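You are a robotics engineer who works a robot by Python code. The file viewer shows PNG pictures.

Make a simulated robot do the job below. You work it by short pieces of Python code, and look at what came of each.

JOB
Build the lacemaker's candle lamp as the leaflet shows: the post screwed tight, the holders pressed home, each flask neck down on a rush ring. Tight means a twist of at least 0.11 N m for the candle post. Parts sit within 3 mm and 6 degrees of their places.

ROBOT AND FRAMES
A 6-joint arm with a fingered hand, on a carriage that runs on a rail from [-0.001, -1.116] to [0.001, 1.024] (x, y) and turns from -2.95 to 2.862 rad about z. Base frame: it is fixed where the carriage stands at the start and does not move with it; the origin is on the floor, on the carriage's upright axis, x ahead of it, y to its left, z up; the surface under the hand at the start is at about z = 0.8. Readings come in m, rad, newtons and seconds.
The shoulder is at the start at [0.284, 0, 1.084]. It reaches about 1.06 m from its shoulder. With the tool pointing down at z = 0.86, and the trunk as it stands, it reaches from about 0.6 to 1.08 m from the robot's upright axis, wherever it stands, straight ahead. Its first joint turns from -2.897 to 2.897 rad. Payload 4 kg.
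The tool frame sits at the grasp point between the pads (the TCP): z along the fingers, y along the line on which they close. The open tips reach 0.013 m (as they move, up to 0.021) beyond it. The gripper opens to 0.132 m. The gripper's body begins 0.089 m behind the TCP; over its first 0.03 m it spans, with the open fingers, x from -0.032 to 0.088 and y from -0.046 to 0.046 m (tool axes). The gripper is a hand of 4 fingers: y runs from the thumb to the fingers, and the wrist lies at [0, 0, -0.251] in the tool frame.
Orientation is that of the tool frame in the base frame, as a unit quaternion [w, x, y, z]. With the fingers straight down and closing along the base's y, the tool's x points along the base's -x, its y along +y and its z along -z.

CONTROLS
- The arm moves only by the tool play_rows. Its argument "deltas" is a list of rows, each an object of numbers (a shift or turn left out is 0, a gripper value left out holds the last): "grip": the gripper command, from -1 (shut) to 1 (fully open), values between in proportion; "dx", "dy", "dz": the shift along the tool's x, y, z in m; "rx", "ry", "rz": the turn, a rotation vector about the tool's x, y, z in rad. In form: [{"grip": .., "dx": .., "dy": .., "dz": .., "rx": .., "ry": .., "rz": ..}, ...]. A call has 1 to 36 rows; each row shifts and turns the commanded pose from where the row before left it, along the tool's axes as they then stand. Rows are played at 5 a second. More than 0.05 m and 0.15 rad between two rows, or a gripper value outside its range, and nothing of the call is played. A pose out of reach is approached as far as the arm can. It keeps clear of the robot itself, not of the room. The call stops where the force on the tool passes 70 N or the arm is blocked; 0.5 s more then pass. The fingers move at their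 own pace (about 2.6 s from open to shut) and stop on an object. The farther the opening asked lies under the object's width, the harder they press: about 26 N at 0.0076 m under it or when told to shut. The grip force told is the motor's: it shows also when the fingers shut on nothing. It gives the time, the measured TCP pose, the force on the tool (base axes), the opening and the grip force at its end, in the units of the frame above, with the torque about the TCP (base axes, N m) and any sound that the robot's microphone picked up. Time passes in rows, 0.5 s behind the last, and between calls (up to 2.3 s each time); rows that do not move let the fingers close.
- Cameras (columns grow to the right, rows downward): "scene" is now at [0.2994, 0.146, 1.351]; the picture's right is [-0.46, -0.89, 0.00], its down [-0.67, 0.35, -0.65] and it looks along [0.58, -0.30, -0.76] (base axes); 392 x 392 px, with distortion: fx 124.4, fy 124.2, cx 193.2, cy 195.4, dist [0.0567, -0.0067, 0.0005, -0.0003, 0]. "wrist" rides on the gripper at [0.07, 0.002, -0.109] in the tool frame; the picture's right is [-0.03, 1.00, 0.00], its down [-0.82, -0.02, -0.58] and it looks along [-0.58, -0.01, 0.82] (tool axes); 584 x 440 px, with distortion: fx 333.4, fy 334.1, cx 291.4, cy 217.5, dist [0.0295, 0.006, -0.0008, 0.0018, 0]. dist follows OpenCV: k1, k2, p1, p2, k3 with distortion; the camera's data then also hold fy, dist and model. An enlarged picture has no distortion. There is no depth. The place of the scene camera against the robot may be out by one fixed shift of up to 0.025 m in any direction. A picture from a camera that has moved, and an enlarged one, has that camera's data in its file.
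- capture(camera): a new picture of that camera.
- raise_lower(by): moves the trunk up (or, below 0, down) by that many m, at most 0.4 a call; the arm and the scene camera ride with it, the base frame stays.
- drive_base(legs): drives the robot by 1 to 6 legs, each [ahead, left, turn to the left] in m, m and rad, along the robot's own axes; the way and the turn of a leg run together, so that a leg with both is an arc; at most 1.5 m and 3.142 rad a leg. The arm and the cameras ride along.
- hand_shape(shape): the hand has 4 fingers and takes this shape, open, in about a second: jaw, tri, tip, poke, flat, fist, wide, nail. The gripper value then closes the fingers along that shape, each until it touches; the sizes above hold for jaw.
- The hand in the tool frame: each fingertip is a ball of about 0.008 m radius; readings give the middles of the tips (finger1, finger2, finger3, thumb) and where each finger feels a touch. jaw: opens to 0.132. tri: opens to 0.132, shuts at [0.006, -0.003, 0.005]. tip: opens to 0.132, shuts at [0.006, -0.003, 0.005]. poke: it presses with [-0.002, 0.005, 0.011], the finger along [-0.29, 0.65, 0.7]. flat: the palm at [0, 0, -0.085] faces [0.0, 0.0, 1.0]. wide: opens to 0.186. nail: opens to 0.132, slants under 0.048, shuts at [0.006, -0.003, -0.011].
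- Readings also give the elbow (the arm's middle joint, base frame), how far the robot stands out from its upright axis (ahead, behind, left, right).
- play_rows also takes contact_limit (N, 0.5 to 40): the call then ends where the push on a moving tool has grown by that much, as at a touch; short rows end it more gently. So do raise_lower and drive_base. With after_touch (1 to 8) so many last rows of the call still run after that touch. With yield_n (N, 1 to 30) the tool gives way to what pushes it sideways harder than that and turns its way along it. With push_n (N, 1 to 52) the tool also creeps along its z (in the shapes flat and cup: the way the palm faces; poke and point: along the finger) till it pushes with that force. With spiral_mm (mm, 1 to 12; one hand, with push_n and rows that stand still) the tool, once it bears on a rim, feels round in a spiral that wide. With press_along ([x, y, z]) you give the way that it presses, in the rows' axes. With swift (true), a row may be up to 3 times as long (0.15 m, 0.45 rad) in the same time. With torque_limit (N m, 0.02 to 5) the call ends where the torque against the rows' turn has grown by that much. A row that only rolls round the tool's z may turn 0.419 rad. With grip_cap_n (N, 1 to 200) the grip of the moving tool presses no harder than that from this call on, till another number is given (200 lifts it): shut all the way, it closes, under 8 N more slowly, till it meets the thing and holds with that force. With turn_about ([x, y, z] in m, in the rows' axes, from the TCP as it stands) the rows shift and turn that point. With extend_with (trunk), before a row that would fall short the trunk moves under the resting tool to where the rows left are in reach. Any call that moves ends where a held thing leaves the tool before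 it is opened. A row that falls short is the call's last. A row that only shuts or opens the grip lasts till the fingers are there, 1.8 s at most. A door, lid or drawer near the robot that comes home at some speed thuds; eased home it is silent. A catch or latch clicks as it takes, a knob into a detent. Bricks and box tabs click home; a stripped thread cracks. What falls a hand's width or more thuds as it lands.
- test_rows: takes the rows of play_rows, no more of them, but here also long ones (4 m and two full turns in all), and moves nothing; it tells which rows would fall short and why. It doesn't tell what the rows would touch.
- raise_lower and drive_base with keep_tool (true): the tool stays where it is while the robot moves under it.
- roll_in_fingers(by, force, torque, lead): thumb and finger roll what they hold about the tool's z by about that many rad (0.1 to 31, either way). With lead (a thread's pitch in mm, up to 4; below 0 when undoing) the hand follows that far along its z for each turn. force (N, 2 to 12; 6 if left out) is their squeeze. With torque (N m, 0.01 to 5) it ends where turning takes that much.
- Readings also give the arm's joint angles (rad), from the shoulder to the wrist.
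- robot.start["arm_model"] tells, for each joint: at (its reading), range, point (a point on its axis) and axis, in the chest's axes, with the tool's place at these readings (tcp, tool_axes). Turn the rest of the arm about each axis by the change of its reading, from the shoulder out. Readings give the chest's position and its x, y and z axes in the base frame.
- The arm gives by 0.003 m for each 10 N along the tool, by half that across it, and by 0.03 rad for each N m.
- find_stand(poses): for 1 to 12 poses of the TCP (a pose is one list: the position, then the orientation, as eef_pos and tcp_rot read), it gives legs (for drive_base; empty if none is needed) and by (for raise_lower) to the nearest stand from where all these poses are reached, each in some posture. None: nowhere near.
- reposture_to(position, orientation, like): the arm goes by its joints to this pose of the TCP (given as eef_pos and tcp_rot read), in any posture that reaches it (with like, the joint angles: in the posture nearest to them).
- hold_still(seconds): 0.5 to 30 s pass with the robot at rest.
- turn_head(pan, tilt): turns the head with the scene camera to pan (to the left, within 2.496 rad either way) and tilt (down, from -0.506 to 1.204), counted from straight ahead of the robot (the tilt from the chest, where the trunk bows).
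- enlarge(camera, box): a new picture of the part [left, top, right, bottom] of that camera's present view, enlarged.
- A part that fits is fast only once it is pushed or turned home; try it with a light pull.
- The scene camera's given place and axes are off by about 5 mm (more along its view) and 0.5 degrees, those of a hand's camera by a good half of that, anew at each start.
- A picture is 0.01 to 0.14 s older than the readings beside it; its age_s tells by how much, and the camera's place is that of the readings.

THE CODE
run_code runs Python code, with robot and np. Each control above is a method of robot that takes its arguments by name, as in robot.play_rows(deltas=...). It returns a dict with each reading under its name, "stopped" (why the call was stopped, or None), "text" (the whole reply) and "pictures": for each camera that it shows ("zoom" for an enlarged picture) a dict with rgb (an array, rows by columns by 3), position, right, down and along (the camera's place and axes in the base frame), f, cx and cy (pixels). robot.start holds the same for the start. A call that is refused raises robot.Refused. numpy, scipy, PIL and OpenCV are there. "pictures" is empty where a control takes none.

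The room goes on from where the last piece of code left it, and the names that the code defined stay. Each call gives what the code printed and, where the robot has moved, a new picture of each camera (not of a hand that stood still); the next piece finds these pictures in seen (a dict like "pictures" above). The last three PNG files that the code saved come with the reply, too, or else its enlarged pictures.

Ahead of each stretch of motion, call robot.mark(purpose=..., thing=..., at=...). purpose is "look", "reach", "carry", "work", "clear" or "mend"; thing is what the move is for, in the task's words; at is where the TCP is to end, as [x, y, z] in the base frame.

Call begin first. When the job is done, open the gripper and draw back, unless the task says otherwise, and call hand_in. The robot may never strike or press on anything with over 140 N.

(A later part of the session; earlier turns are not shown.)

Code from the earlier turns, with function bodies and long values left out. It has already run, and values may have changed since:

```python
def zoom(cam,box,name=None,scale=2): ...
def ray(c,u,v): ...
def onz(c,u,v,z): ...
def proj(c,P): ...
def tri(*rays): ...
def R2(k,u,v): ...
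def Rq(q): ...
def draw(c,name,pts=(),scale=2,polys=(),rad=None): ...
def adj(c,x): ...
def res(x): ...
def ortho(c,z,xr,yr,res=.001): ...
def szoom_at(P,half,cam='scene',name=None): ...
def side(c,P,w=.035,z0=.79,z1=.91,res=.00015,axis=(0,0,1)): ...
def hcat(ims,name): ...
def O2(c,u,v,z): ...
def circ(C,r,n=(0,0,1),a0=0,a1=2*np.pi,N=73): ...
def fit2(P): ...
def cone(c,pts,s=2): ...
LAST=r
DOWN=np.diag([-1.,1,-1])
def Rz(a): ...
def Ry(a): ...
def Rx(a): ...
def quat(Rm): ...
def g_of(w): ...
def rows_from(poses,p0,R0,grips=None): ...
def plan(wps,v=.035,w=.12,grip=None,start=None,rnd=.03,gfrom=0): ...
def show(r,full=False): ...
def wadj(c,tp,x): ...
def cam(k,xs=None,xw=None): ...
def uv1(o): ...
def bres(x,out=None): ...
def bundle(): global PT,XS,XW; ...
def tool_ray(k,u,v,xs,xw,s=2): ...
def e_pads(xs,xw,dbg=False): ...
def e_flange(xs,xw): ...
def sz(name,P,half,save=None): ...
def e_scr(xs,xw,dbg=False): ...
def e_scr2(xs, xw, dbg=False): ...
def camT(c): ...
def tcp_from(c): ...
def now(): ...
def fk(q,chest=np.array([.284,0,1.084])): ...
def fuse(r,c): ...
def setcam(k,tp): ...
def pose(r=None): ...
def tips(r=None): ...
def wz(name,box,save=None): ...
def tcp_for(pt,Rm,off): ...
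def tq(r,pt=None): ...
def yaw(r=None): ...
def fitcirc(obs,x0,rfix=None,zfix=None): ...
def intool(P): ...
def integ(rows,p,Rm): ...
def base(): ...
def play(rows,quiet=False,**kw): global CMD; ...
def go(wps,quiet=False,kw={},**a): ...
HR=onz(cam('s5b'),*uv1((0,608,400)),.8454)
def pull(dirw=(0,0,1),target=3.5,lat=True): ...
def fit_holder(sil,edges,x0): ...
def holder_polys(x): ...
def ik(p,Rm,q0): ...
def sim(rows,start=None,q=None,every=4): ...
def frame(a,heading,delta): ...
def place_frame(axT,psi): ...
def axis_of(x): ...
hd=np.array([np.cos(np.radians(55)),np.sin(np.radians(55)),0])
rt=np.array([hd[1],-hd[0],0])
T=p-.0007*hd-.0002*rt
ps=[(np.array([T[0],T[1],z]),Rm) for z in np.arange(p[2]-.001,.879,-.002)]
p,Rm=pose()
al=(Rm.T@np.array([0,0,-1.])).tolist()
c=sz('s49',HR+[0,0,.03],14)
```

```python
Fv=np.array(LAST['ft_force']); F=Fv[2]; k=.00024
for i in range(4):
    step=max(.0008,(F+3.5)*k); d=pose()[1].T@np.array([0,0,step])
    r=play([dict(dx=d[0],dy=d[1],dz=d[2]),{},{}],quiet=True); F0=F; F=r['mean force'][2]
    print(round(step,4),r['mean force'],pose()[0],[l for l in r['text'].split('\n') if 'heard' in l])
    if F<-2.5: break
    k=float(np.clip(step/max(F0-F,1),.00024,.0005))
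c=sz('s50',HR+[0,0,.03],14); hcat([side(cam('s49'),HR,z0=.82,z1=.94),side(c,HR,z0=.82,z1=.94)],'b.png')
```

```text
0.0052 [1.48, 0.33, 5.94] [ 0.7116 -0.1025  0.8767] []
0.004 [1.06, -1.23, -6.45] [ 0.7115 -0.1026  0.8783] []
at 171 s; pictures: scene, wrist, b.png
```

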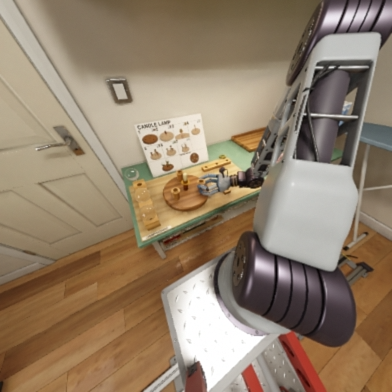

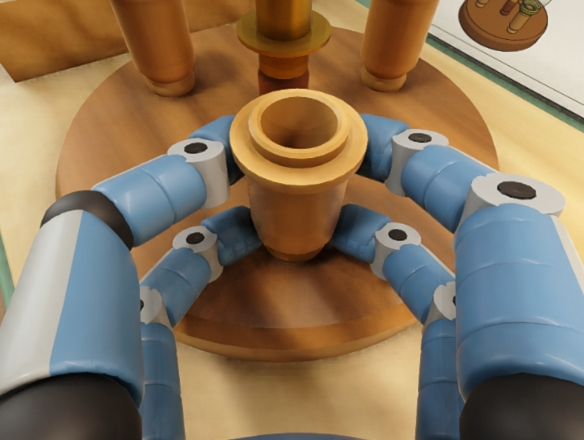

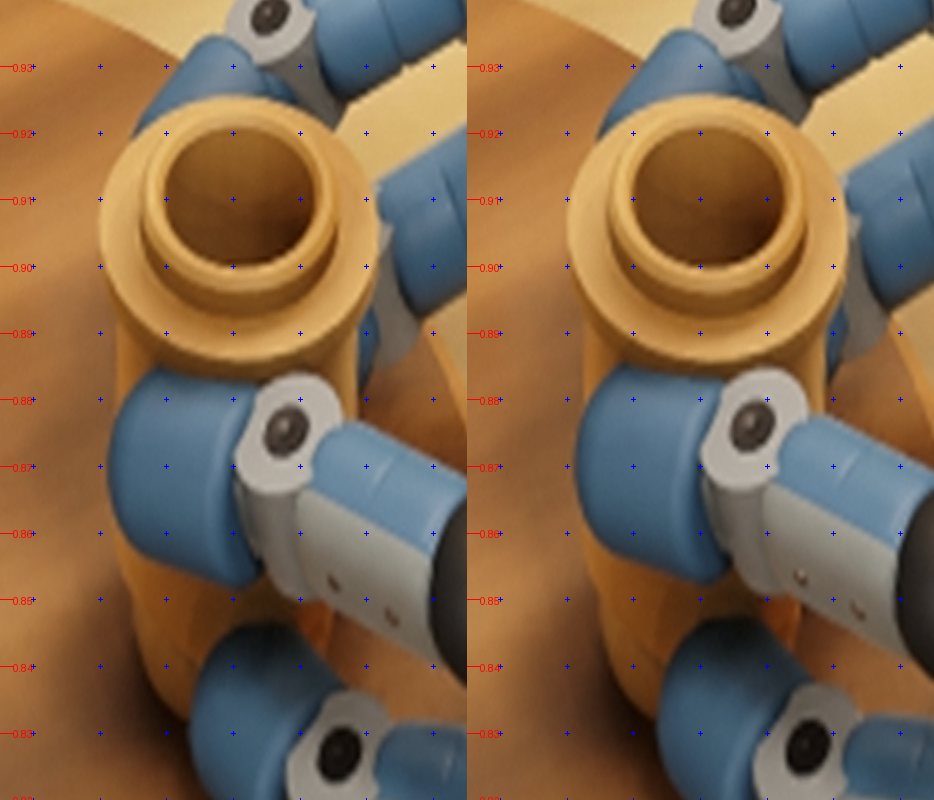

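```python
def ring_polys(C,n=(0,0,1),Ro=.025,Ri=.015,h=.011):
    n=np.array(n,float); n/=np.linalg.norm(n); C=np.array(C,float)
    return [circ(C,Ro,n),circ(C,Ri,n),circ(C+n*h/2,(Ro+Ri)/2,n)]
# outer and inner silhouettes, left/right extremes lie at mid height
print(fitcirc([('w1_b',[(530,205),(805,205)]),('w_a',[(819,675),(1058,650)]),('s_c',[(91,443),(228,451)])],[.74,-.326,.816,.025]))
print(fitcirc([('w1_b',[(590,210),(745,195)]),('w_a',[(874,668),(1003,645)]),('s_c',[(121,440),(199,443)])],[.74,-.326,.816,.015]))
print(fitcirc([('w1_b',[(73,205),(341,185)]),('w_a',[(429,635),(664,630)]),('s_c',[(278,386),(412,394)])],[.733,-.417,.816,.025]))
R2c=np.array([.739,-.3275,.8155])
c=sz('s51',[.968,-.433,.815],8,'b.png')
draw(cam('w1_b'),'a.png',polys=ring_polys(R2c))
```

```text
(array([ 0.7399, -0.3266,  0.8155,  0.0271]), np.float64(0.0002344397493700759))
(array([ 0.7401, -0.3269,  0.8169,  0.0151]), np.float64(0.0007833530953912631))
(array([ 0.7323, -0.4169,  0.8142,  0.027 ]), np.float64(0.00037176561870872274))
at 171 s; pictures: b.png, a.png
```

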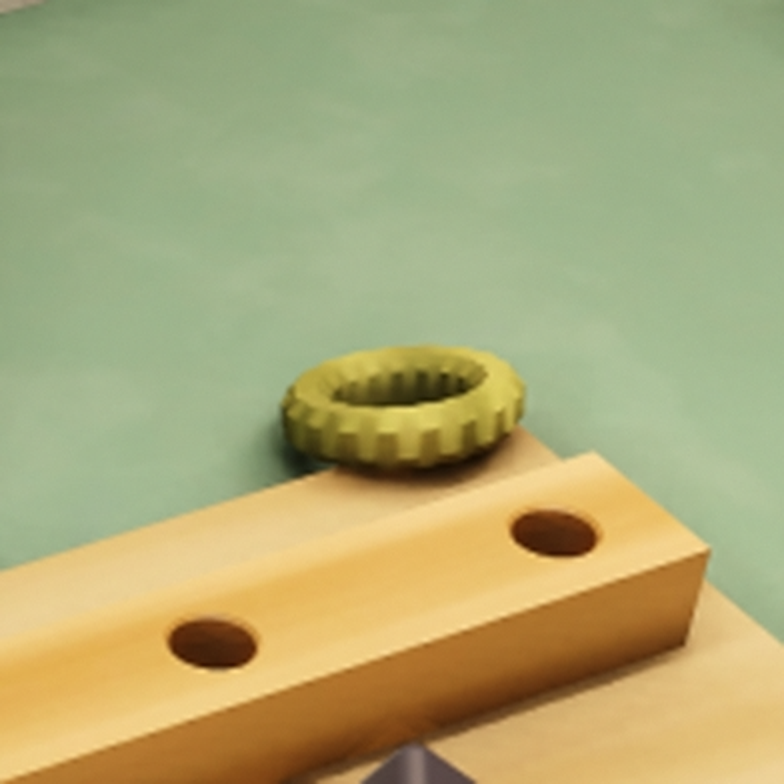

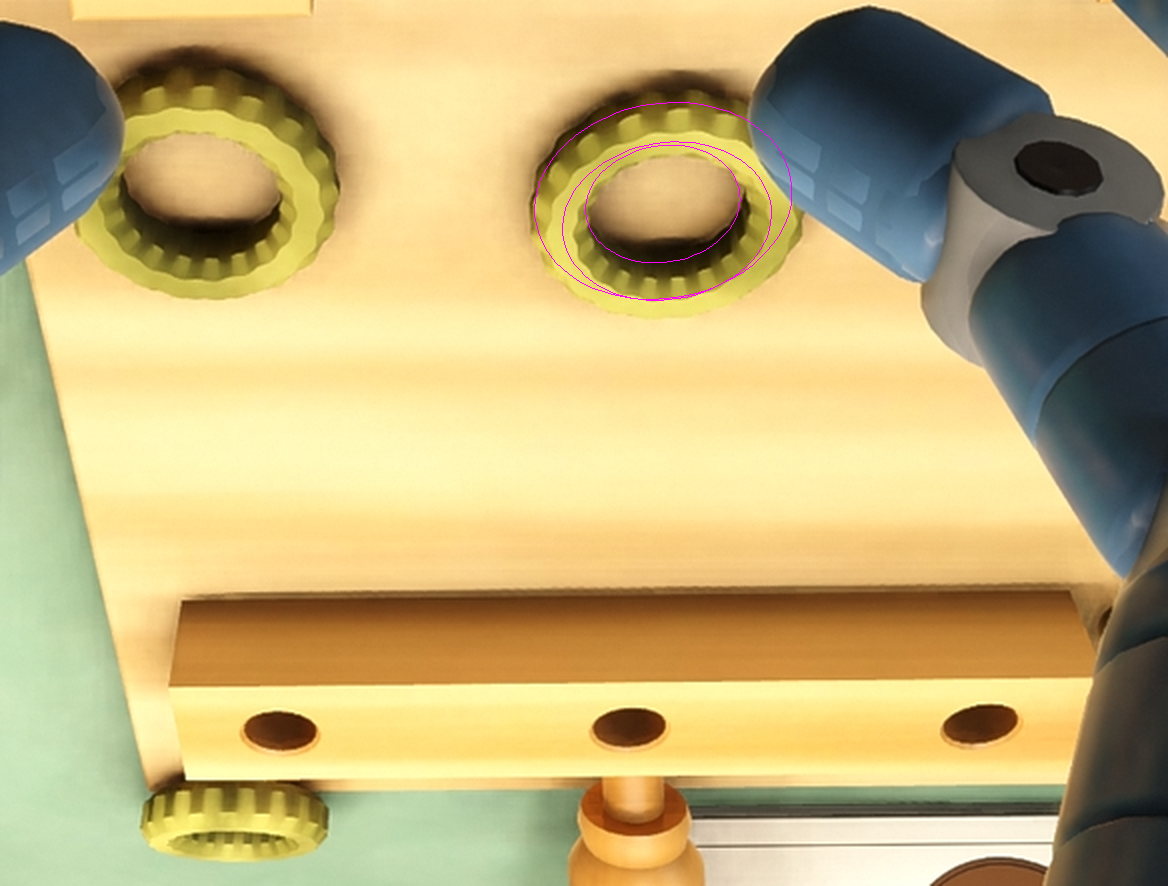

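```python
robot.mark(purpose='clear',thing='flask holder',at=[.68,-.148,.9])
d=pose()[1].T@np.array([0,0,-.0015])
r=play([dict(grip=g_of(.06),dx=d[0],dy=d[1],dz=d[2]),dict(grip=g_of(.06))],quiet=True)
p,Rm=pose(); CMD=None
RR=Rz(np.radians(-120))@DOWN; G2=np.array([.7397,-.3267,.816])
robot.mark(purpose='reach',thing='rush ring',at=[G2[0],G2[1],.824])
T=np.array([G2[0],G2[1],.868])
wps=[(p-Rm[:,2]*.06+[0,0,.005],Rm),([G2[0]-.005,G2[1]+.02,.915],RR),(T,RR)]
rows=plan(wps,v=.035,w=.13,rnd=.02); sim(rows); print(robot.test_rows(deltas=rows)['text'])
r=go(wps,v=.035,w=.13,rnd=.02,grip=g_of(.066),gfrom=3)
c=wz('w52',[150,20,450,246],'a.png'); c=sz('s52',G2+[0,0,.015],12,'b.png')
```

```text
0 [ 0.706 -0.11   0.883] [ 0.82  0.84  2.21  1.34  1.25 -1.53] dq 0.03 wrist [ 0.569 -0.303  0.967] 
4 [ 0.692 -0.185  0.906] [ 0.88  0.66  2.14  1.1   1.07 -1.25] dq 0.10 wrist [ 0.575 -0.352  1.053] 
8 [ 0.714 -0.249  0.911] [ 0.74  0.55  1.99  0.65  0.78 -0.72] dq 0.16 wrist [ 0.653 -0.338  1.137] 
12 [ 0.736 -0.312  0.901] [ 0.6   0.6   1.83 -0.    0.71 -0.08] dq 0.11 wrist [ 0.736 -0.312  1.152] 
14 [ 0.74  -0.327  0.868] [ 0.62  0.68  1.8  -0.    0.67 -0.1 ] dq 0.02 wrist [ 0.74  -0.327  1.119] 
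every row is in reach
fingertips at the last pose, as now bent (base frame): [[0.782, -0.329, 0.862], [0.764, -0.36, 0.863], [0.7, -0.323, 0.863], [0.719, -0.291, 0.863]]
t 175.4 p [ 0.7421 -0.3261  0.8676] z-axis [-0.001   0.0022 -1.    ] x-axis [0.4986 0.8668 0.0014] F [0.6, 0.9, 0.7] T [-0.01, 0.02, 0.02] w 0.0652 gf 0.0 stop None
    fingertips: [[0.0169, 0.0414, 0.0042], [-0.0178, 0.0406, 0.0047], [-0.018, -0.0402, 0.0052], [0.0181, -0.0409, 0.0048]]
    joint angles: [0.618, 0.681, 0.0, 1.791, 0.002, 0.672, -0.098]
    joints allow a turn about the tool's z of: [2.967, -2.793]
err mm [ 2.3965  0.6135 -0.4176]
at 175 s; pictures: scene, wrist, a.png, b.png
```

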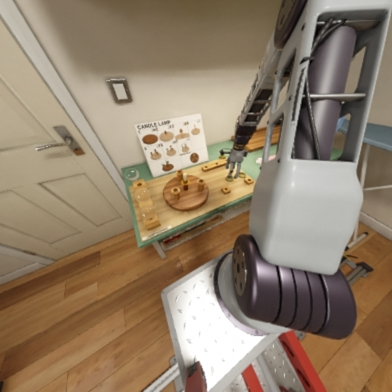

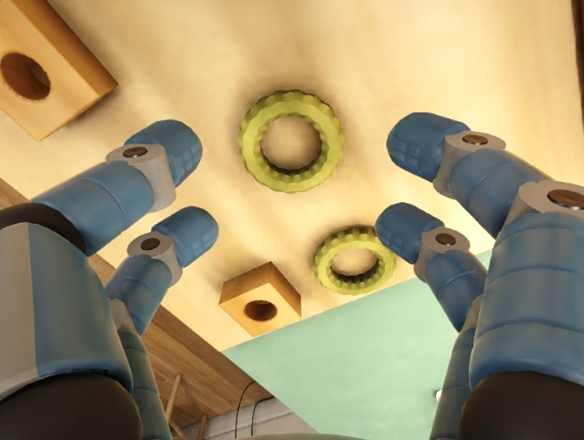

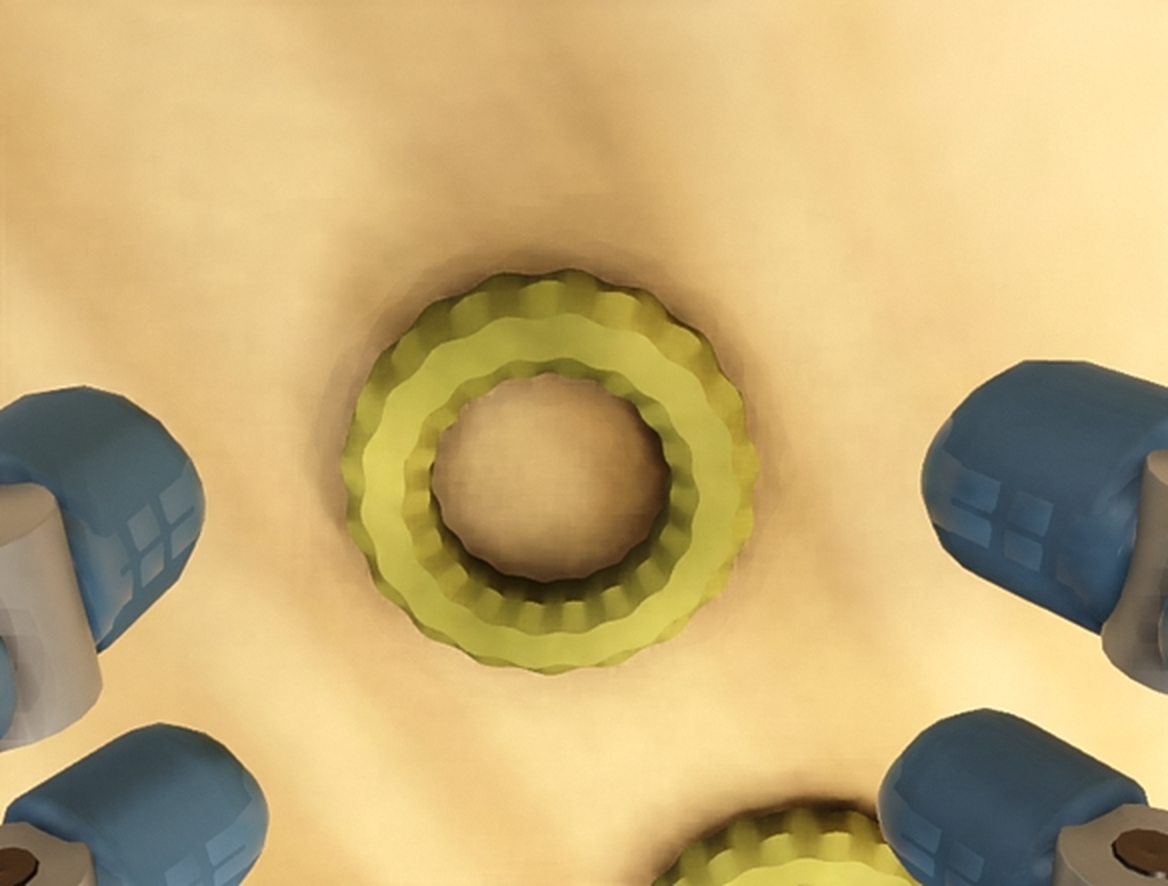

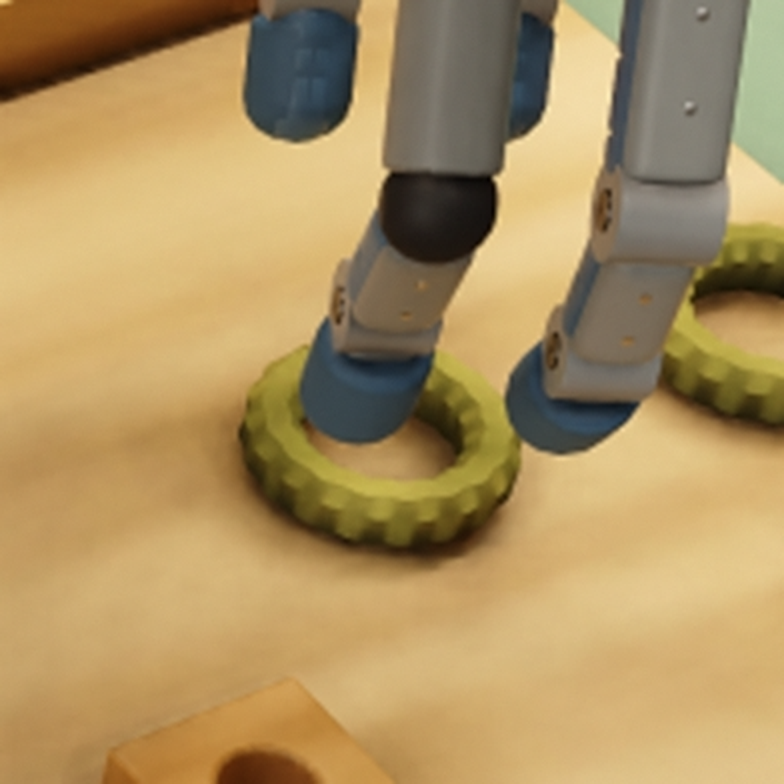

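```python
a,e=fitcirc([('w52',[(361,490),(553,318),(740,488),(553,668)])],[.74,-.327,.822,.024],zfix=.822); print(a,e)
b,e=fitcirc([('w52',[(404,490),(553,358),(697,490),(553,632)])],[.74,-.327,.822,.018],zfix=.822); print(b,e)
print(fitcirc([('w52',[(432,478),(670,478)]),('w1_b',[(590,210),(745,195)])],[.74,-.327,.816,.015]))
G2=np.array([(a[0]+b[0])/2,(a[1]+b[1])/2,.8243])
r=go([(G2+[0,0,.012],RR)],v=.016,grip=g_of(.06),quiet=True)
r=go([(G2,RR)],v=.005,kw=dict(contact_limit=3))
c=wz('w53',[150,60,450,286],'a.png'); c=sz('s53',G2+[0,0,.0],10,'b.png')
```

```text
[ 0.7398 -0.3265  0.822   0.0238] 0.0001853070006200032
[ 0.74   -0.3261  0.822   0.0185] 2.4858197048387154e-05
(array([ 0.7396, -0.327 ,  0.8193,  0.0155]), np.float64(5.625916399409903e-12))
t 178.0 p [ 0.7403 -0.3262  0.8237] z-axis [ 0.0005  0.0006 -1.    ] x-axis [0.4999 0.8661 0.0008] F [0.0, 0.0, 0.0] T [-0.01, 0.01, -0.03] w 0.0598 gf 0.0 stop None
    fingertips: [[0.0184, 0.0375, 0.0054], [-0.0182, 0.0369, 0.0046], [-0.0175, -0.0368, 0.0046], [0.0175, -0.0383, 0.0047]]
    joint angles: [0.621, 0.754, 0.0, 1.801, 0.002, 0.586, -0.099]
    joints allow a turn about the tool's z of: [2.967, -2.793]
err mm [ 0.3834  0.1635 -0.6485]
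at 178 s; pictures: scene, wrist, a.png, b.png
```

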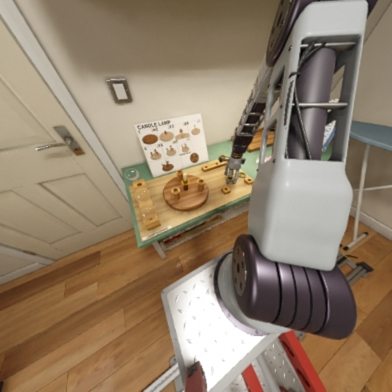

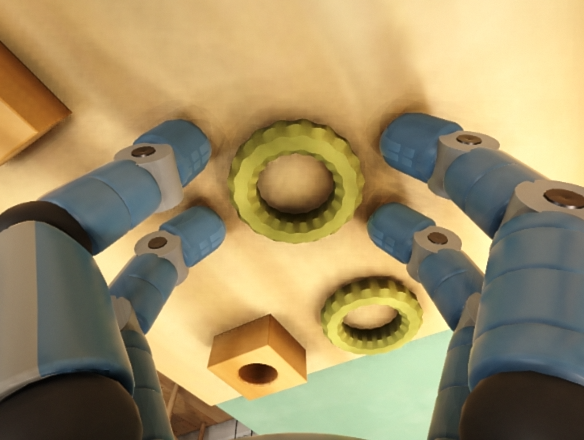

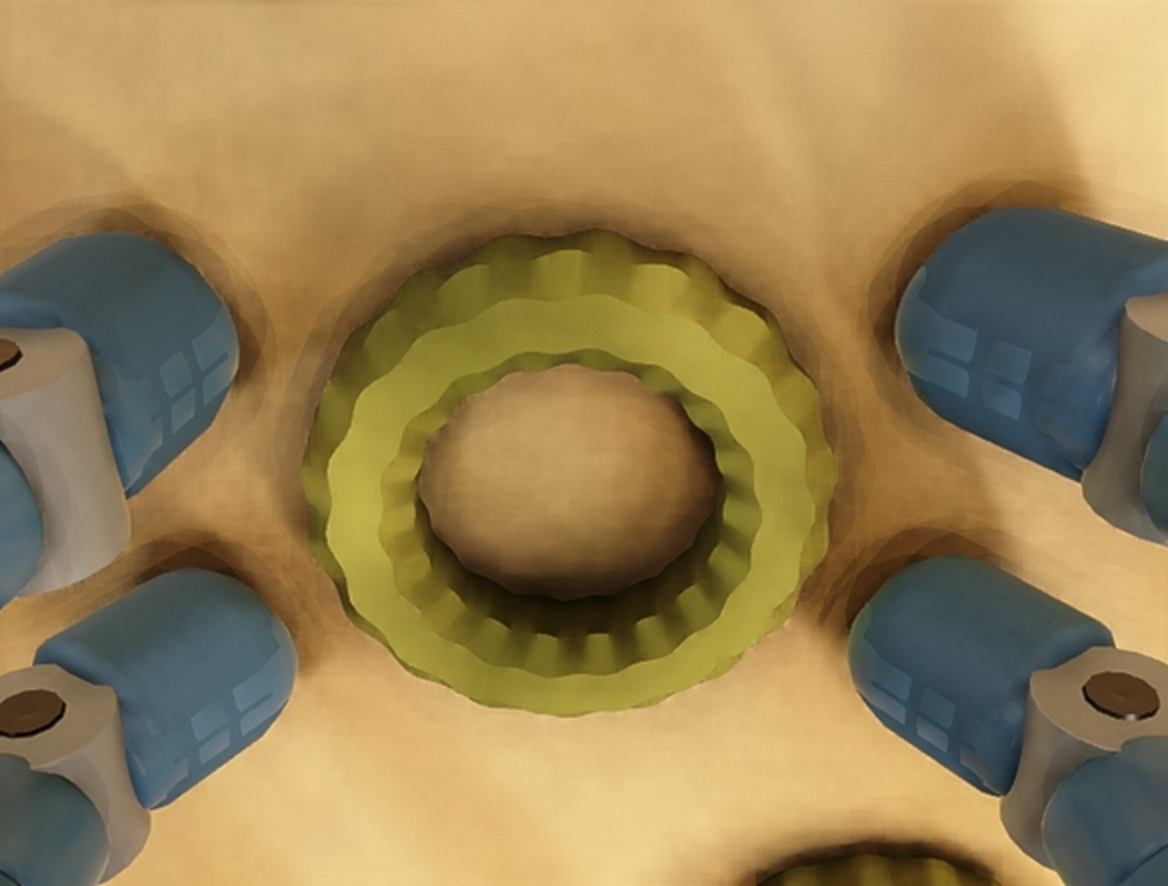

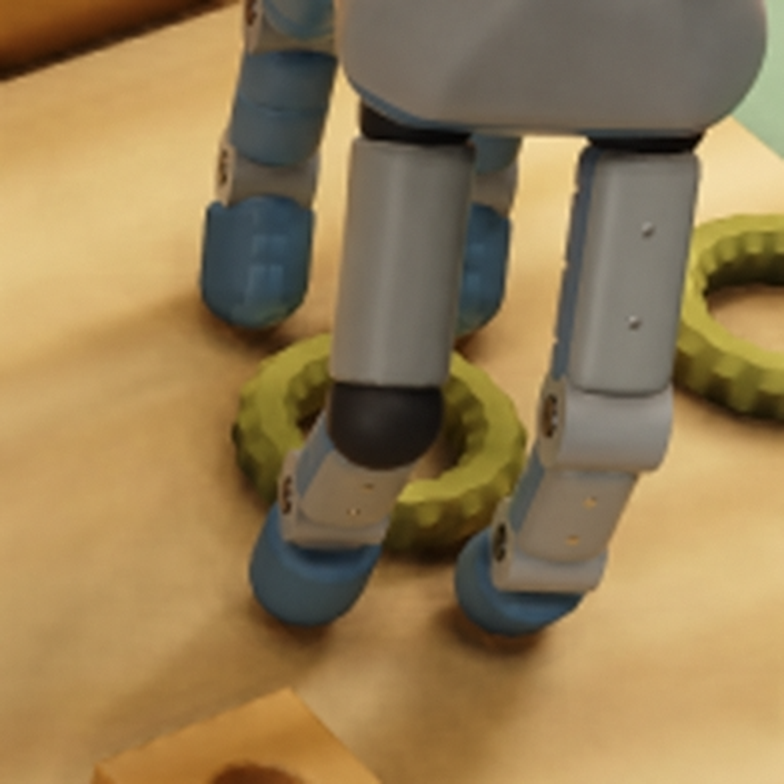

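```python
r=play([dict(grip=-1)]*4,grip_cap_n=9)
c=wz('w54',[150,60,450,286],'a.png')
```

```text
t 179.9 p [ 0.7401 -0.326   0.8241] z-axis [ 0.0006  0.0006 -1.    ] x-axis [0.4999 0.8661 0.0008] F [-0.1, -0.3, 0.1] T [-0.04, -0.03, 0.0] w 0.0348 gf 8.9 stop None
    mean force: [-0.32, 0.0, 0.14]
    fingertips: [[0.0175, 0.0253, 0.0032], [-0.018, 0.0224, 0.0035], [-0.0184, -0.0265, 0.0052], [0.0193, -0.0208, 0.0037]]
    touch: [[0.0161, 0.02, 0.0045], [-0.0143, 0.0196, 0.0083], [-0.0155, -0.0214, 0.0052], [0.0171, -0.0188, 0.0041]]
    joint angles: [0.621, 0.752, 0.0, 1.803, 0.002, 0.586, -0.099]
    joints allow a turn about the tool's z of: [2.967, -2.793]
at 180 s; pictures: scene, wrist, a.png
```

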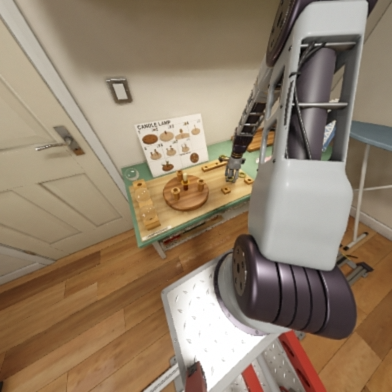

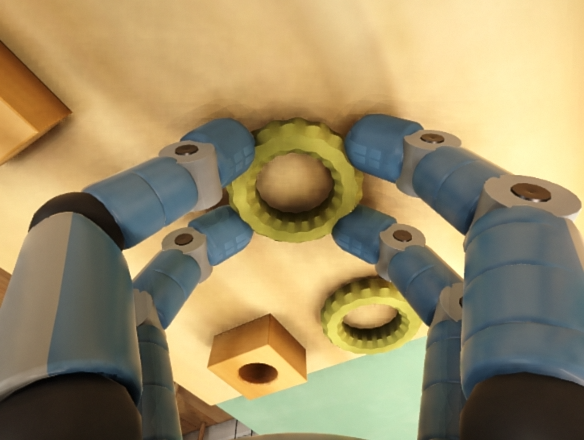

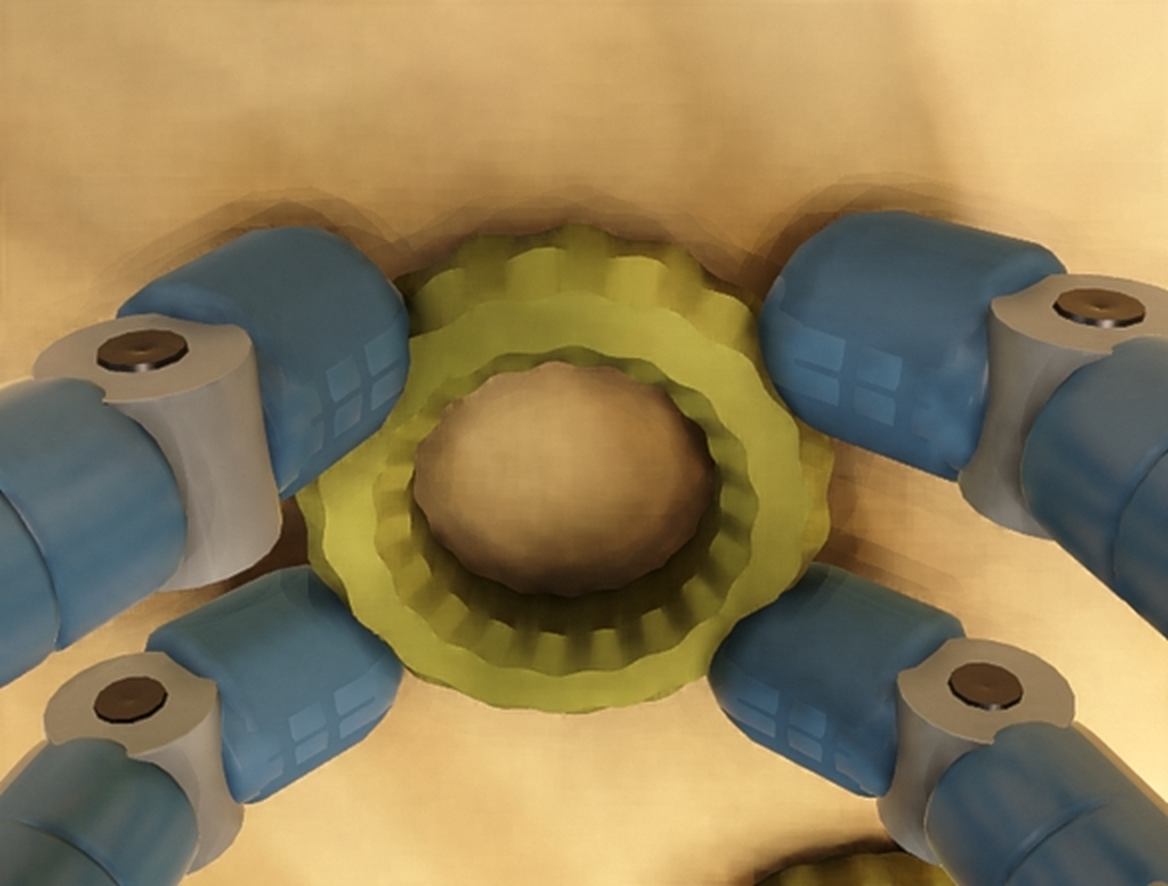

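```python
p,Rm=pose()
robot.mark(purpose='carry',thing='rush ring',at=[HR[0],HR[1],.92])
T=np.array([HR[0]-.0005,HR[1]-.0005,.936])
r=go([(p+[0,0,.03],RR),([p[0]-.01,p[1]+.06,.93],RR),([T[0],T[1]-.01,.955],RR),(T,RR)],v=.03,rnd=.02)
c=wz('w55',[200,100,400,250],'a.png'); c=sz('s55',HR+[0,0,.07],10,'b.png')
```

```text
t 183.0 p [ 0.7138 -0.1006  0.9358] z-axis [-0.0003  0.0003 -1.    ] x-axis [0.4995 0.8663 0.0001] F [0.8, 0.0, 1.0] T [0.01, 0.0, 0.03] w 0.034 gf 8.7 stop None
    fingertips: [[0.0175, 0.0253, 0.0032], [-0.018, 0.0224, 0.0035], [-0.0184, -0.0265, 0.0052], [0.0193, -0.0208, 0.0037]]
    touch: [[0.0155, 0.0198, 0.0033], [-0.0152, 0.0198, 0.0068], [-0.0156, -0.021, 0.0049], [0.0173, -0.0191, 0.0041]]
    joint angles: [0.23, 0.361, 0.0, 2.149, 0.0, 0.632, 0.293]
    joints allow a turn about the tool's z of: [2.618, -3.316]
err mm [-0.8761  0.4259 -0.2319]
at 183 s; pictures: scene, wrist, a.png, b.png
```

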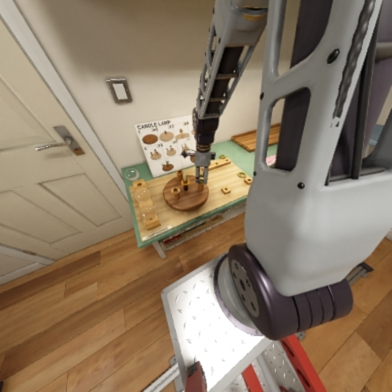

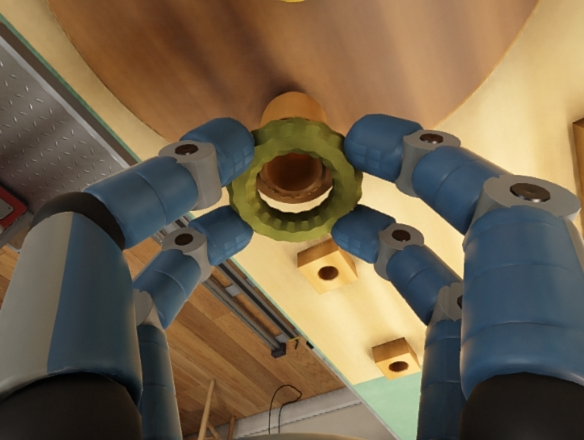

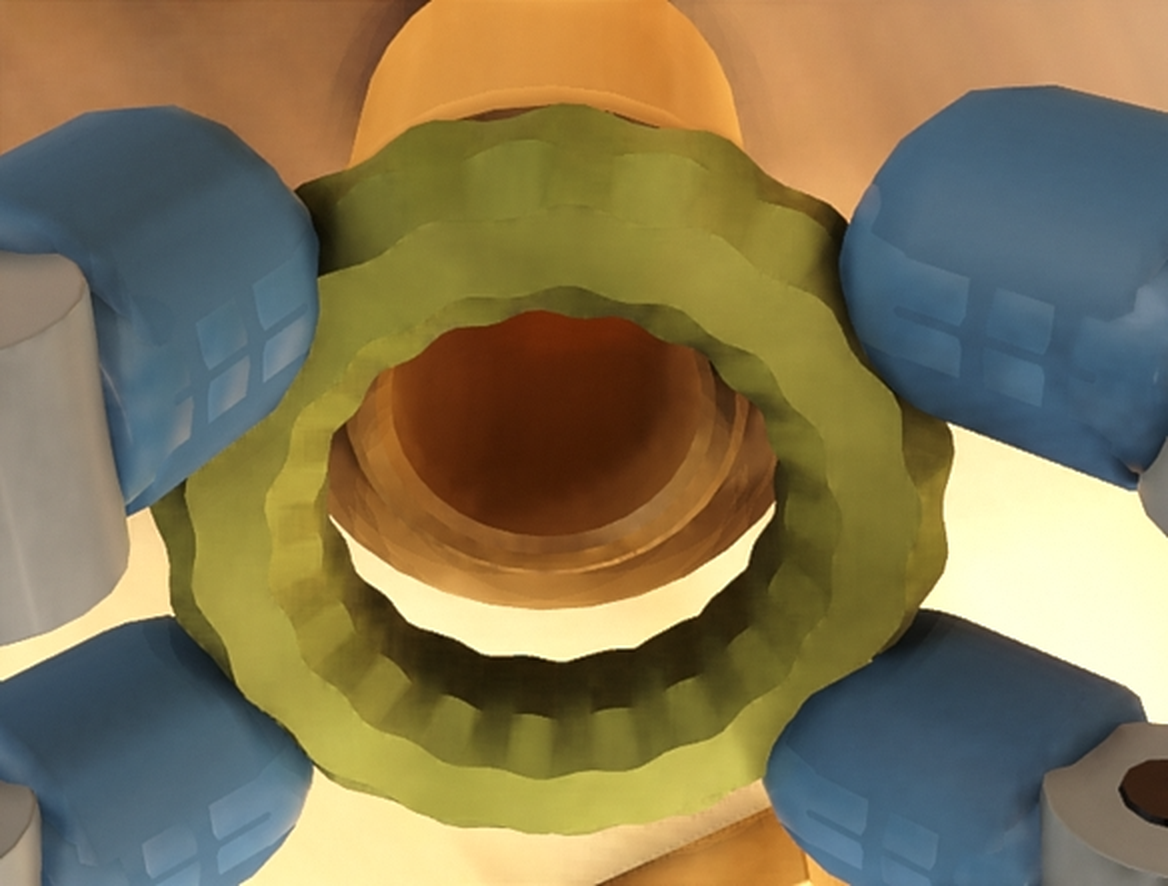

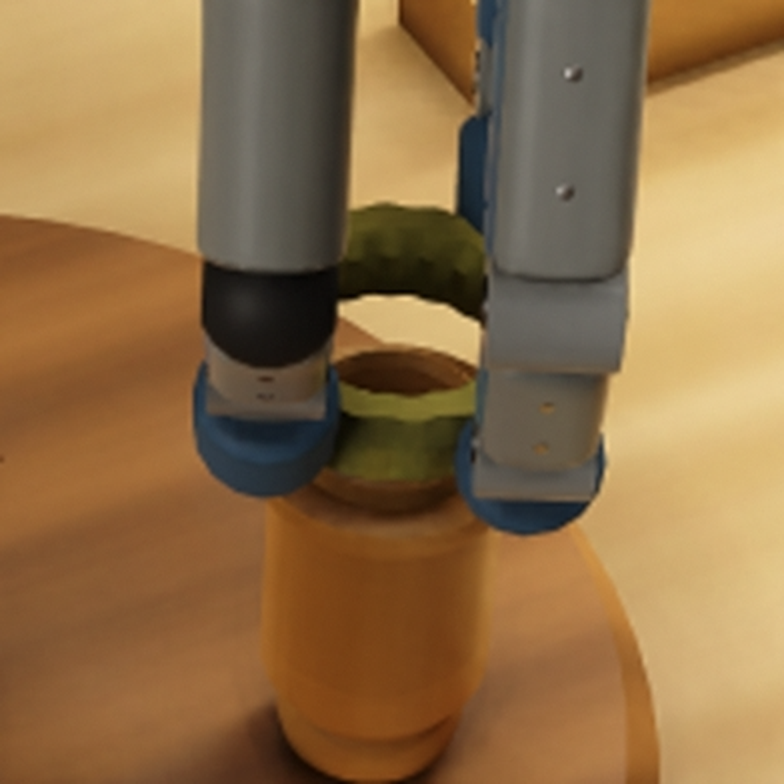

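```python
p,Rm=pose()
h,e=fitcirc([('w55',[(392,395),(548,536),(702,395),(440,497),(655,497)])],[*HR[:2],.911,.0116],rfix=.0116,zfix=.911); print('bore',h,e)
h2,e=fitcirc([('w55',[(552,608),(331,515),(772,502),(550,104)])],[*HR[:2],.906,.0214],rfix=.0214); print('flange',h2,e)
a,e=fitcirc([('w55',[(189,520),(556,207),(917,510),(556,833)])],[*HR[:2],.934,.0238],rfix=.0238); print('ring top',a,e,intool(a))
b,e=fitcirc([('w55',[(270,520),(556,287),(838,510),(556,775)])],[*HR[:2],.934,.0185],rfix=.0185); print('ring top in',b,e,intool(b))
RINGT=(intool(a)+intool(b))/2
d=(h[:2]+h2[:2])/2-(a[:2]+b[:2])/2; print(d)
```

```text
bore [ 0.7128 -0.1013  0.911   0.0116] 0.00019741406141837552
flange [ 0.713  -0.101   0.9068  0.0214] 4.031991935185206e-05
ring top [ 0.7136 -0.1005  0.9345  0.0238] 4.744553228670095e-05 [-0.     -0.0002  0.0012]
ring top in [ 0.714  -0.1001  0.9353  0.0185] 5.1947489393557034e-05 [ 0.0006 -0.0001  0.0005]
[-0.0009 -0.0009]
at 183 s; pictures: none, as the robot has not moved
```

```python
T=p+[d[0],d[1],0]
ps=[(np.array([T[0],T[1],z]),Rm) for z in np.r_[.931,np.arange(.927,.917,-.0015)]]
r=play(rows_from(ps,p,Rm),contact_limit=2.5); print(pose()[0])
c=wz('w56',[200,100,400,250],'a.png'); c=sz('s56',HR+[0,0,.06],10,'b.png')
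```

```text
t 184.5 p [ 0.7128 -0.1028  0.9263] z-axis [ 0.0011  0.0013 -1.    ] x-axis [0.4991 0.8666 0.0017] F [-0.6, -0.4, 0.9] T [0.01, -0.03, -0.02] w 0.0345 gf 9.0 stop stopped in row 5: the force on the tool changed by as much as was asked; the commanded pose now lies on the row's line, as far along as the tool got
    fingertips: [[0.0175, 0.0253, 0.0032], [-0.018, 0.0224, 0.0035], [-0.0182, -0.0256, 0.0036], [0.0184, -0.0224, 0.0044]]
    touch: [[0.0156, 0.0206, 0.0041], [-0.0153, 0.0185, 0.0064], [-0.0158, -0.0207, 0.0038], [0.0166, -0.0199, 0.0043]]
    joint angles: [0.236, 0.377, 0.0, 2.157, 0.003, 0.607, 0.284]
    joints allow a turn about the tool's z of: [2.618, -3.316]
    stopped in row 5: the force on the tool changed by as much as was asked; the commanded pose now lies on the row's line, as far along as the tool got
[ 0.7128 -0.1028  0.9263]
at 185 s; pictures: scene, wrist, a.png, b.png
```

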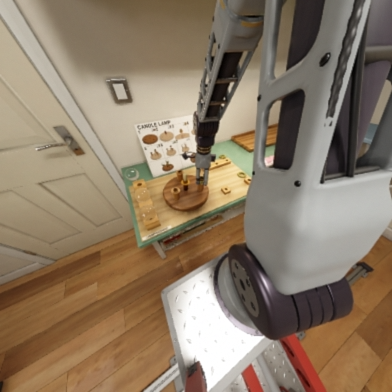

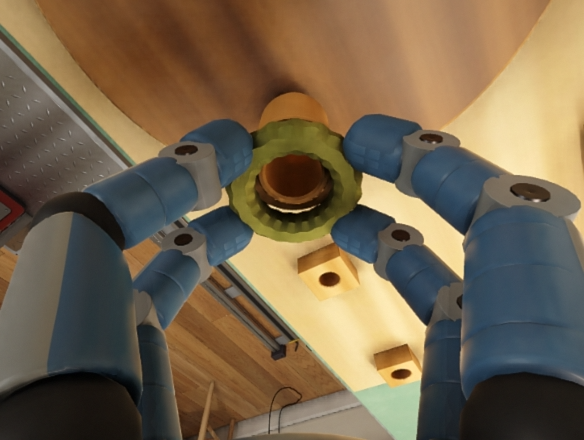

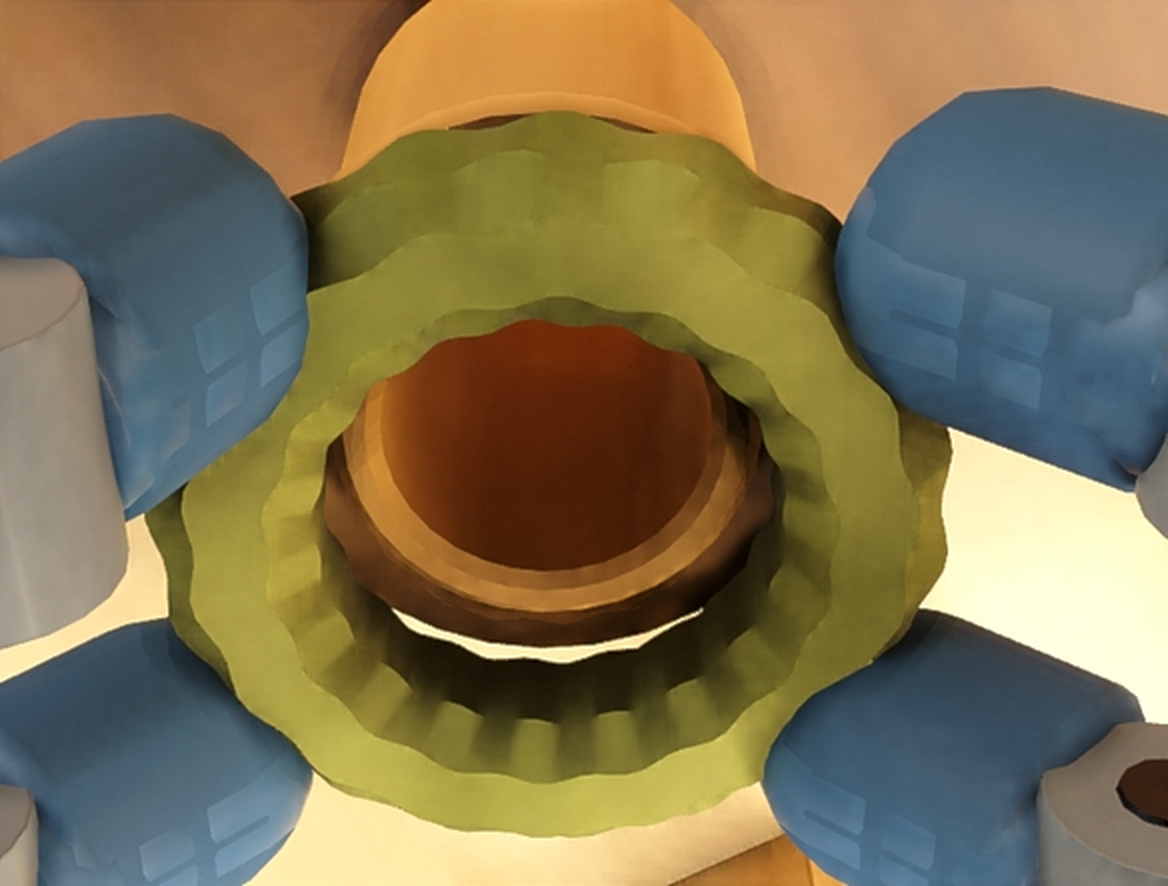

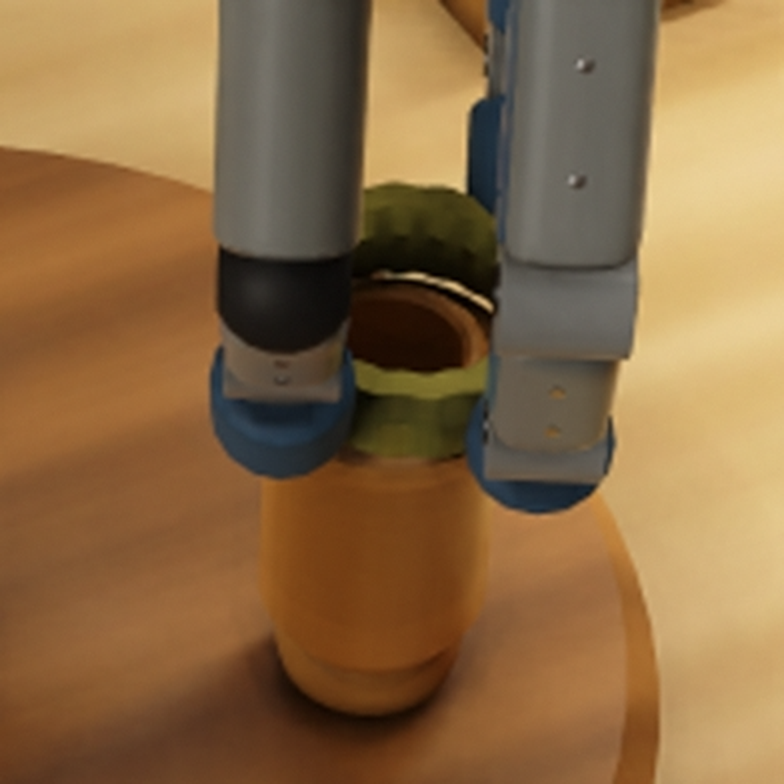

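```python
p,Rm=pose()
h,e=fitcirc([('w56',[(380,420),(548,570),(714,420),(430,528),(665,528)])],[*HR[:2],.911,.0116],rfix=.0116,zfix=.911); print('bore',h,e)
h2,e=fitcirc([('w56',[(552,646),(400,610),(700,610),(550,113)])],[*HR[:2],.906,.0214],rfix=.0214); print('flange',h2,e)
a,e=fitcirc([('w56',[(183,525),(556,222),(914,515),(556,836)])],[*HR[:2],.934,.0238],rfix=.0238); print('ring top',a,e,intool(a))
b,e=fitcirc([('w56',[(265,525),(556,299),(837,515),(556,778)])],[*HR[:2],.934,.0185],rfix=.0185); print('ring top in',b,e,intool(b))
d=(h[:2]+h2[:2])/2-(a[:2]+b[:2])/2; print(d)
```

```text
bore [ 0.7132 -0.1012  0.911   0.0116] 0.00031810528502300255
flange [ 0.7135 -0.1011  0.9069  0.0214] 7.04821400747506e-05
ring top [ 0.7119 -0.1032  0.9246  0.0238] 0.0003346538649926338 [-0.0008 -0.0005  0.0016]
ring top in [ 0.7125 -0.1027  0.9255  0.0185] 0.0003107914361667498 [-0.     -0.0003  0.0008]
[0.0012 0.0018]
at 185 s; pictures: none, as the robot has not moved
```

```python
T=p+[d[0]*.9,d[1]*.9,0]
ps=[(np.array([T[0],T[1],z]),Rm) for z in np.r_[.9268,.9262,np.arange(.925,.917,-.0012)]]
r=play(rows_from(ps,p,Rm),contact_limit=2.5); print(pose()[0])
c=wz('w57',[200,100,400,250],'a.png'); c=sz('s57',HR+[0,0,.06],10,'b.png')
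```

```text
t 186.7 p [ 0.7144 -0.1008  0.922 ] z-axis [-0.0002  0.0009 -1.    ] x-axis [0.4995 0.8663 0.0007] F [0.8, -0.5, 0.1] T [0.0, 0.03, -0.01] w 0.0345 gf 9.1 stop stopped in row 8: the force on the tool changed by as much as was asked; the commanded pose now lies on the row's line, as far along as the tool got
    fingertips: [[0.0175, 0.0253, 0.0032], [-0.018, 0.0224, 0.0035], [-0.0182, -0.0256, 0.0036], [0.0184, -0.0224, 0.0044]]
    touch: [[0.0168, 0.0206, 0.0046], [-0.016, 0.0195, 0.0072], [-0.0171, -0.021, 0.004], [0.0167, -0.0198, 0.0035]]
    joint angles: [0.23, 0.387, 0.0, 2.157, 0.002, 0.597, 0.291]
    joints allow a turn about the tool's z of: [2.618, -3.316]
    stopped in row 8: the force on the tool changed by as much as was asked; the commanded pose now lies on the row's line, as far along as the tool got
[ 0.7144 -0.1008  0.922 ]
at 187 s; pictures: scene, wrist, a.png, b.png
```

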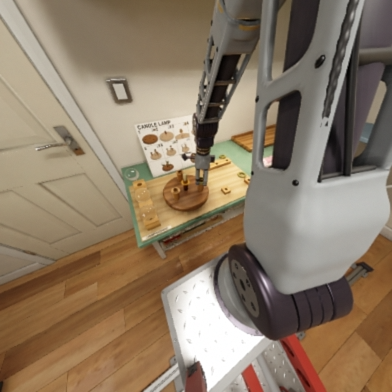

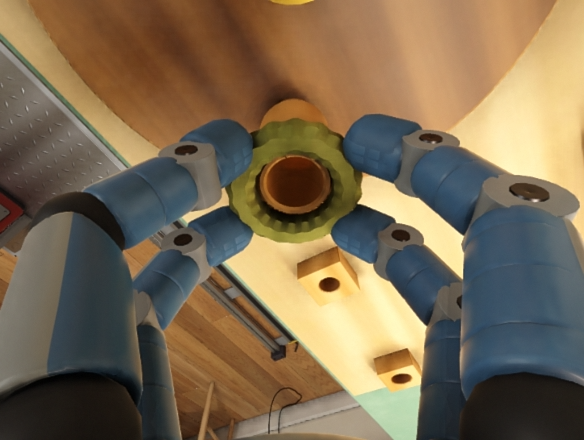

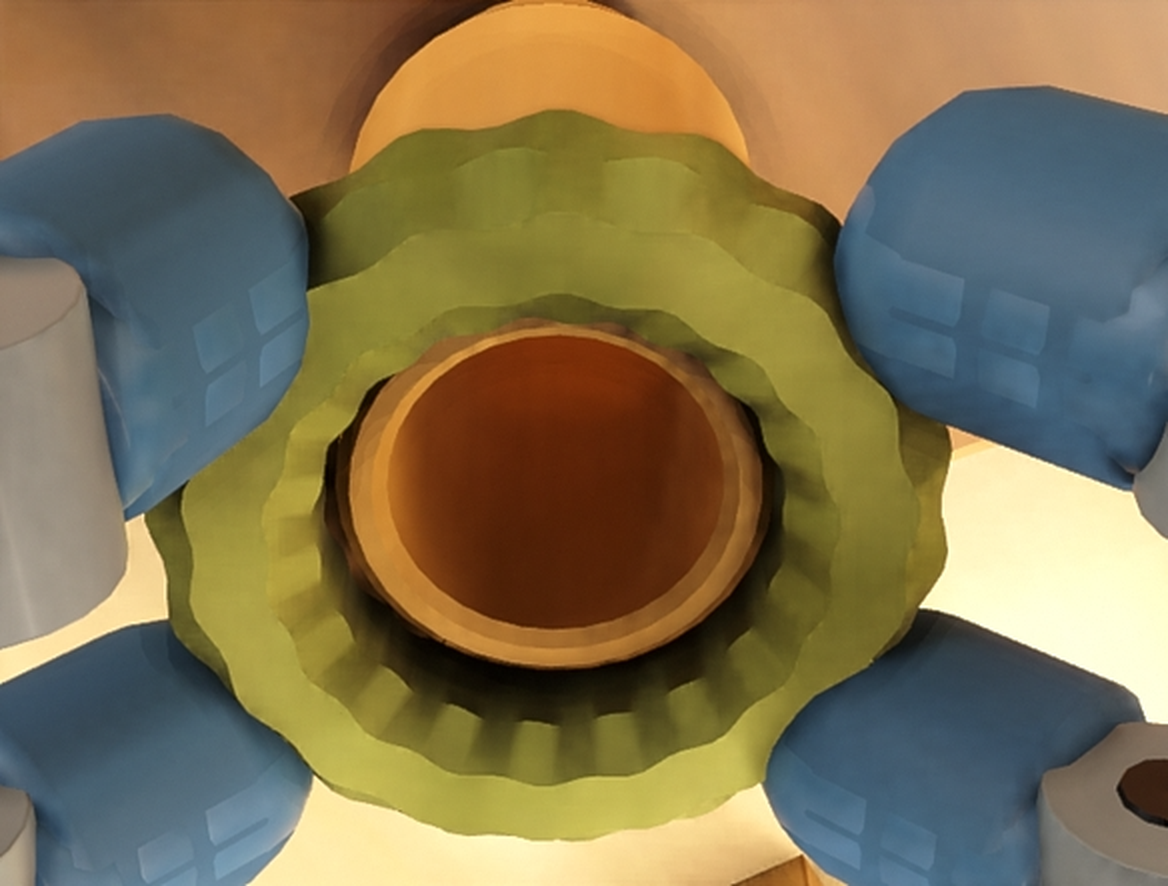

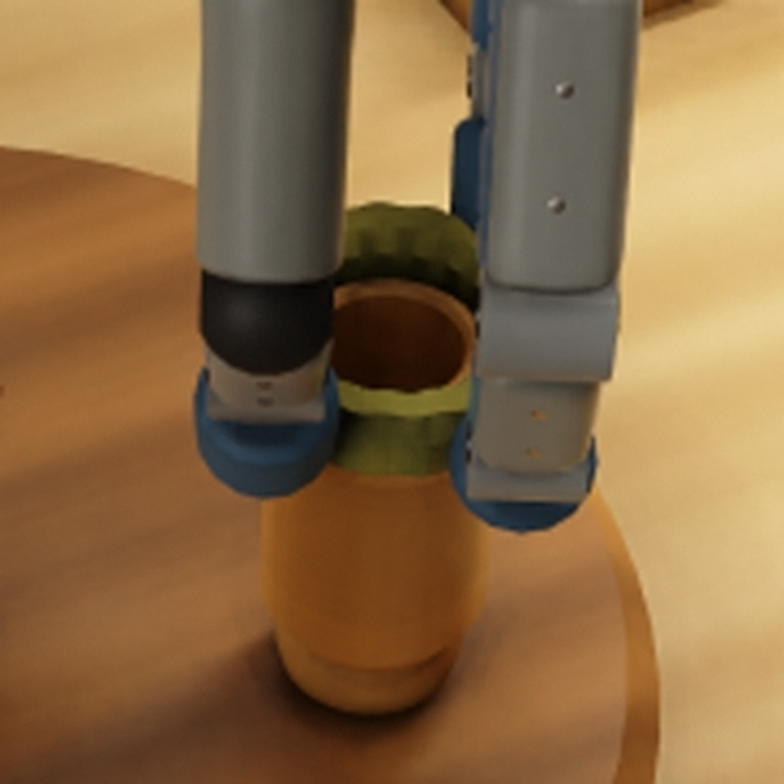

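```python
robot.mark(purpose='clear',thing='rush ring',at=[.714,-.101,.96])
r=play([dict(grip=g_of(.058))]*2,quiet=True)
p,Rm=pose(); CMD=None
r=go([([p[0],p[1],.96],RR)],v=.02,quiet=True)
c=sz('s58',HR+[0,0,.06],10); side(c,HR,z0=.86,z1=.95,res=.0001).save('b.png'); wz('w58',[200,60,400,210],'a.png')
G1=np.array([.7323,-.4169,.816])
robot.mark(purpose='reach',thing='rush ring',at=[G1[0],G1[1],.824])
r=robot.drive_base(legs=[[0,-.3,0]]); LAST=r; CMD=None; print(r['text'])
```

```text
t: 191.5
eef_pos: [0.7152, -0.3978, 0.9595]
tcp_rot: [0.0, 0.866, 0.5, 0.001]
ft_force: [-0.4, -0.2, 0.0]
ft_torque: [0.01, 0.01, -0.01]
width: 0.0578
gripper_force: 0.1
shape: tip
fingertips: [[0.0178, 0.0366, 0.0053], [-0.0175, 0.0368, 0.0048], [-0.0183, -0.0371, 0.0055], [0.0178, -0.0376, 0.0058]]
joint angles: [0.232, 0.319, 0.0, 2.128, 0.002, 0.695, 0.29]
elbow: [0.4526, -0.335, 1.4773]
trunk travel left (down, up): [-0.4, 0.228]
robot x, y, heading: [0.0014, -0.2951, 0.0]
stands out: [0.788, 0.3, 1.551, 1.05]
chest position: [0.2832, -0.2964, 1.0836]
chest axes: [[1.0, 0.0, 0.0], [0.0, 1.0, 0.0], [0.0, 0.0, 1.0]]
head pan, tilt: [-0.475, 0.859]
at 192 s; pictures: scene, wrist, b.png, a.png
```

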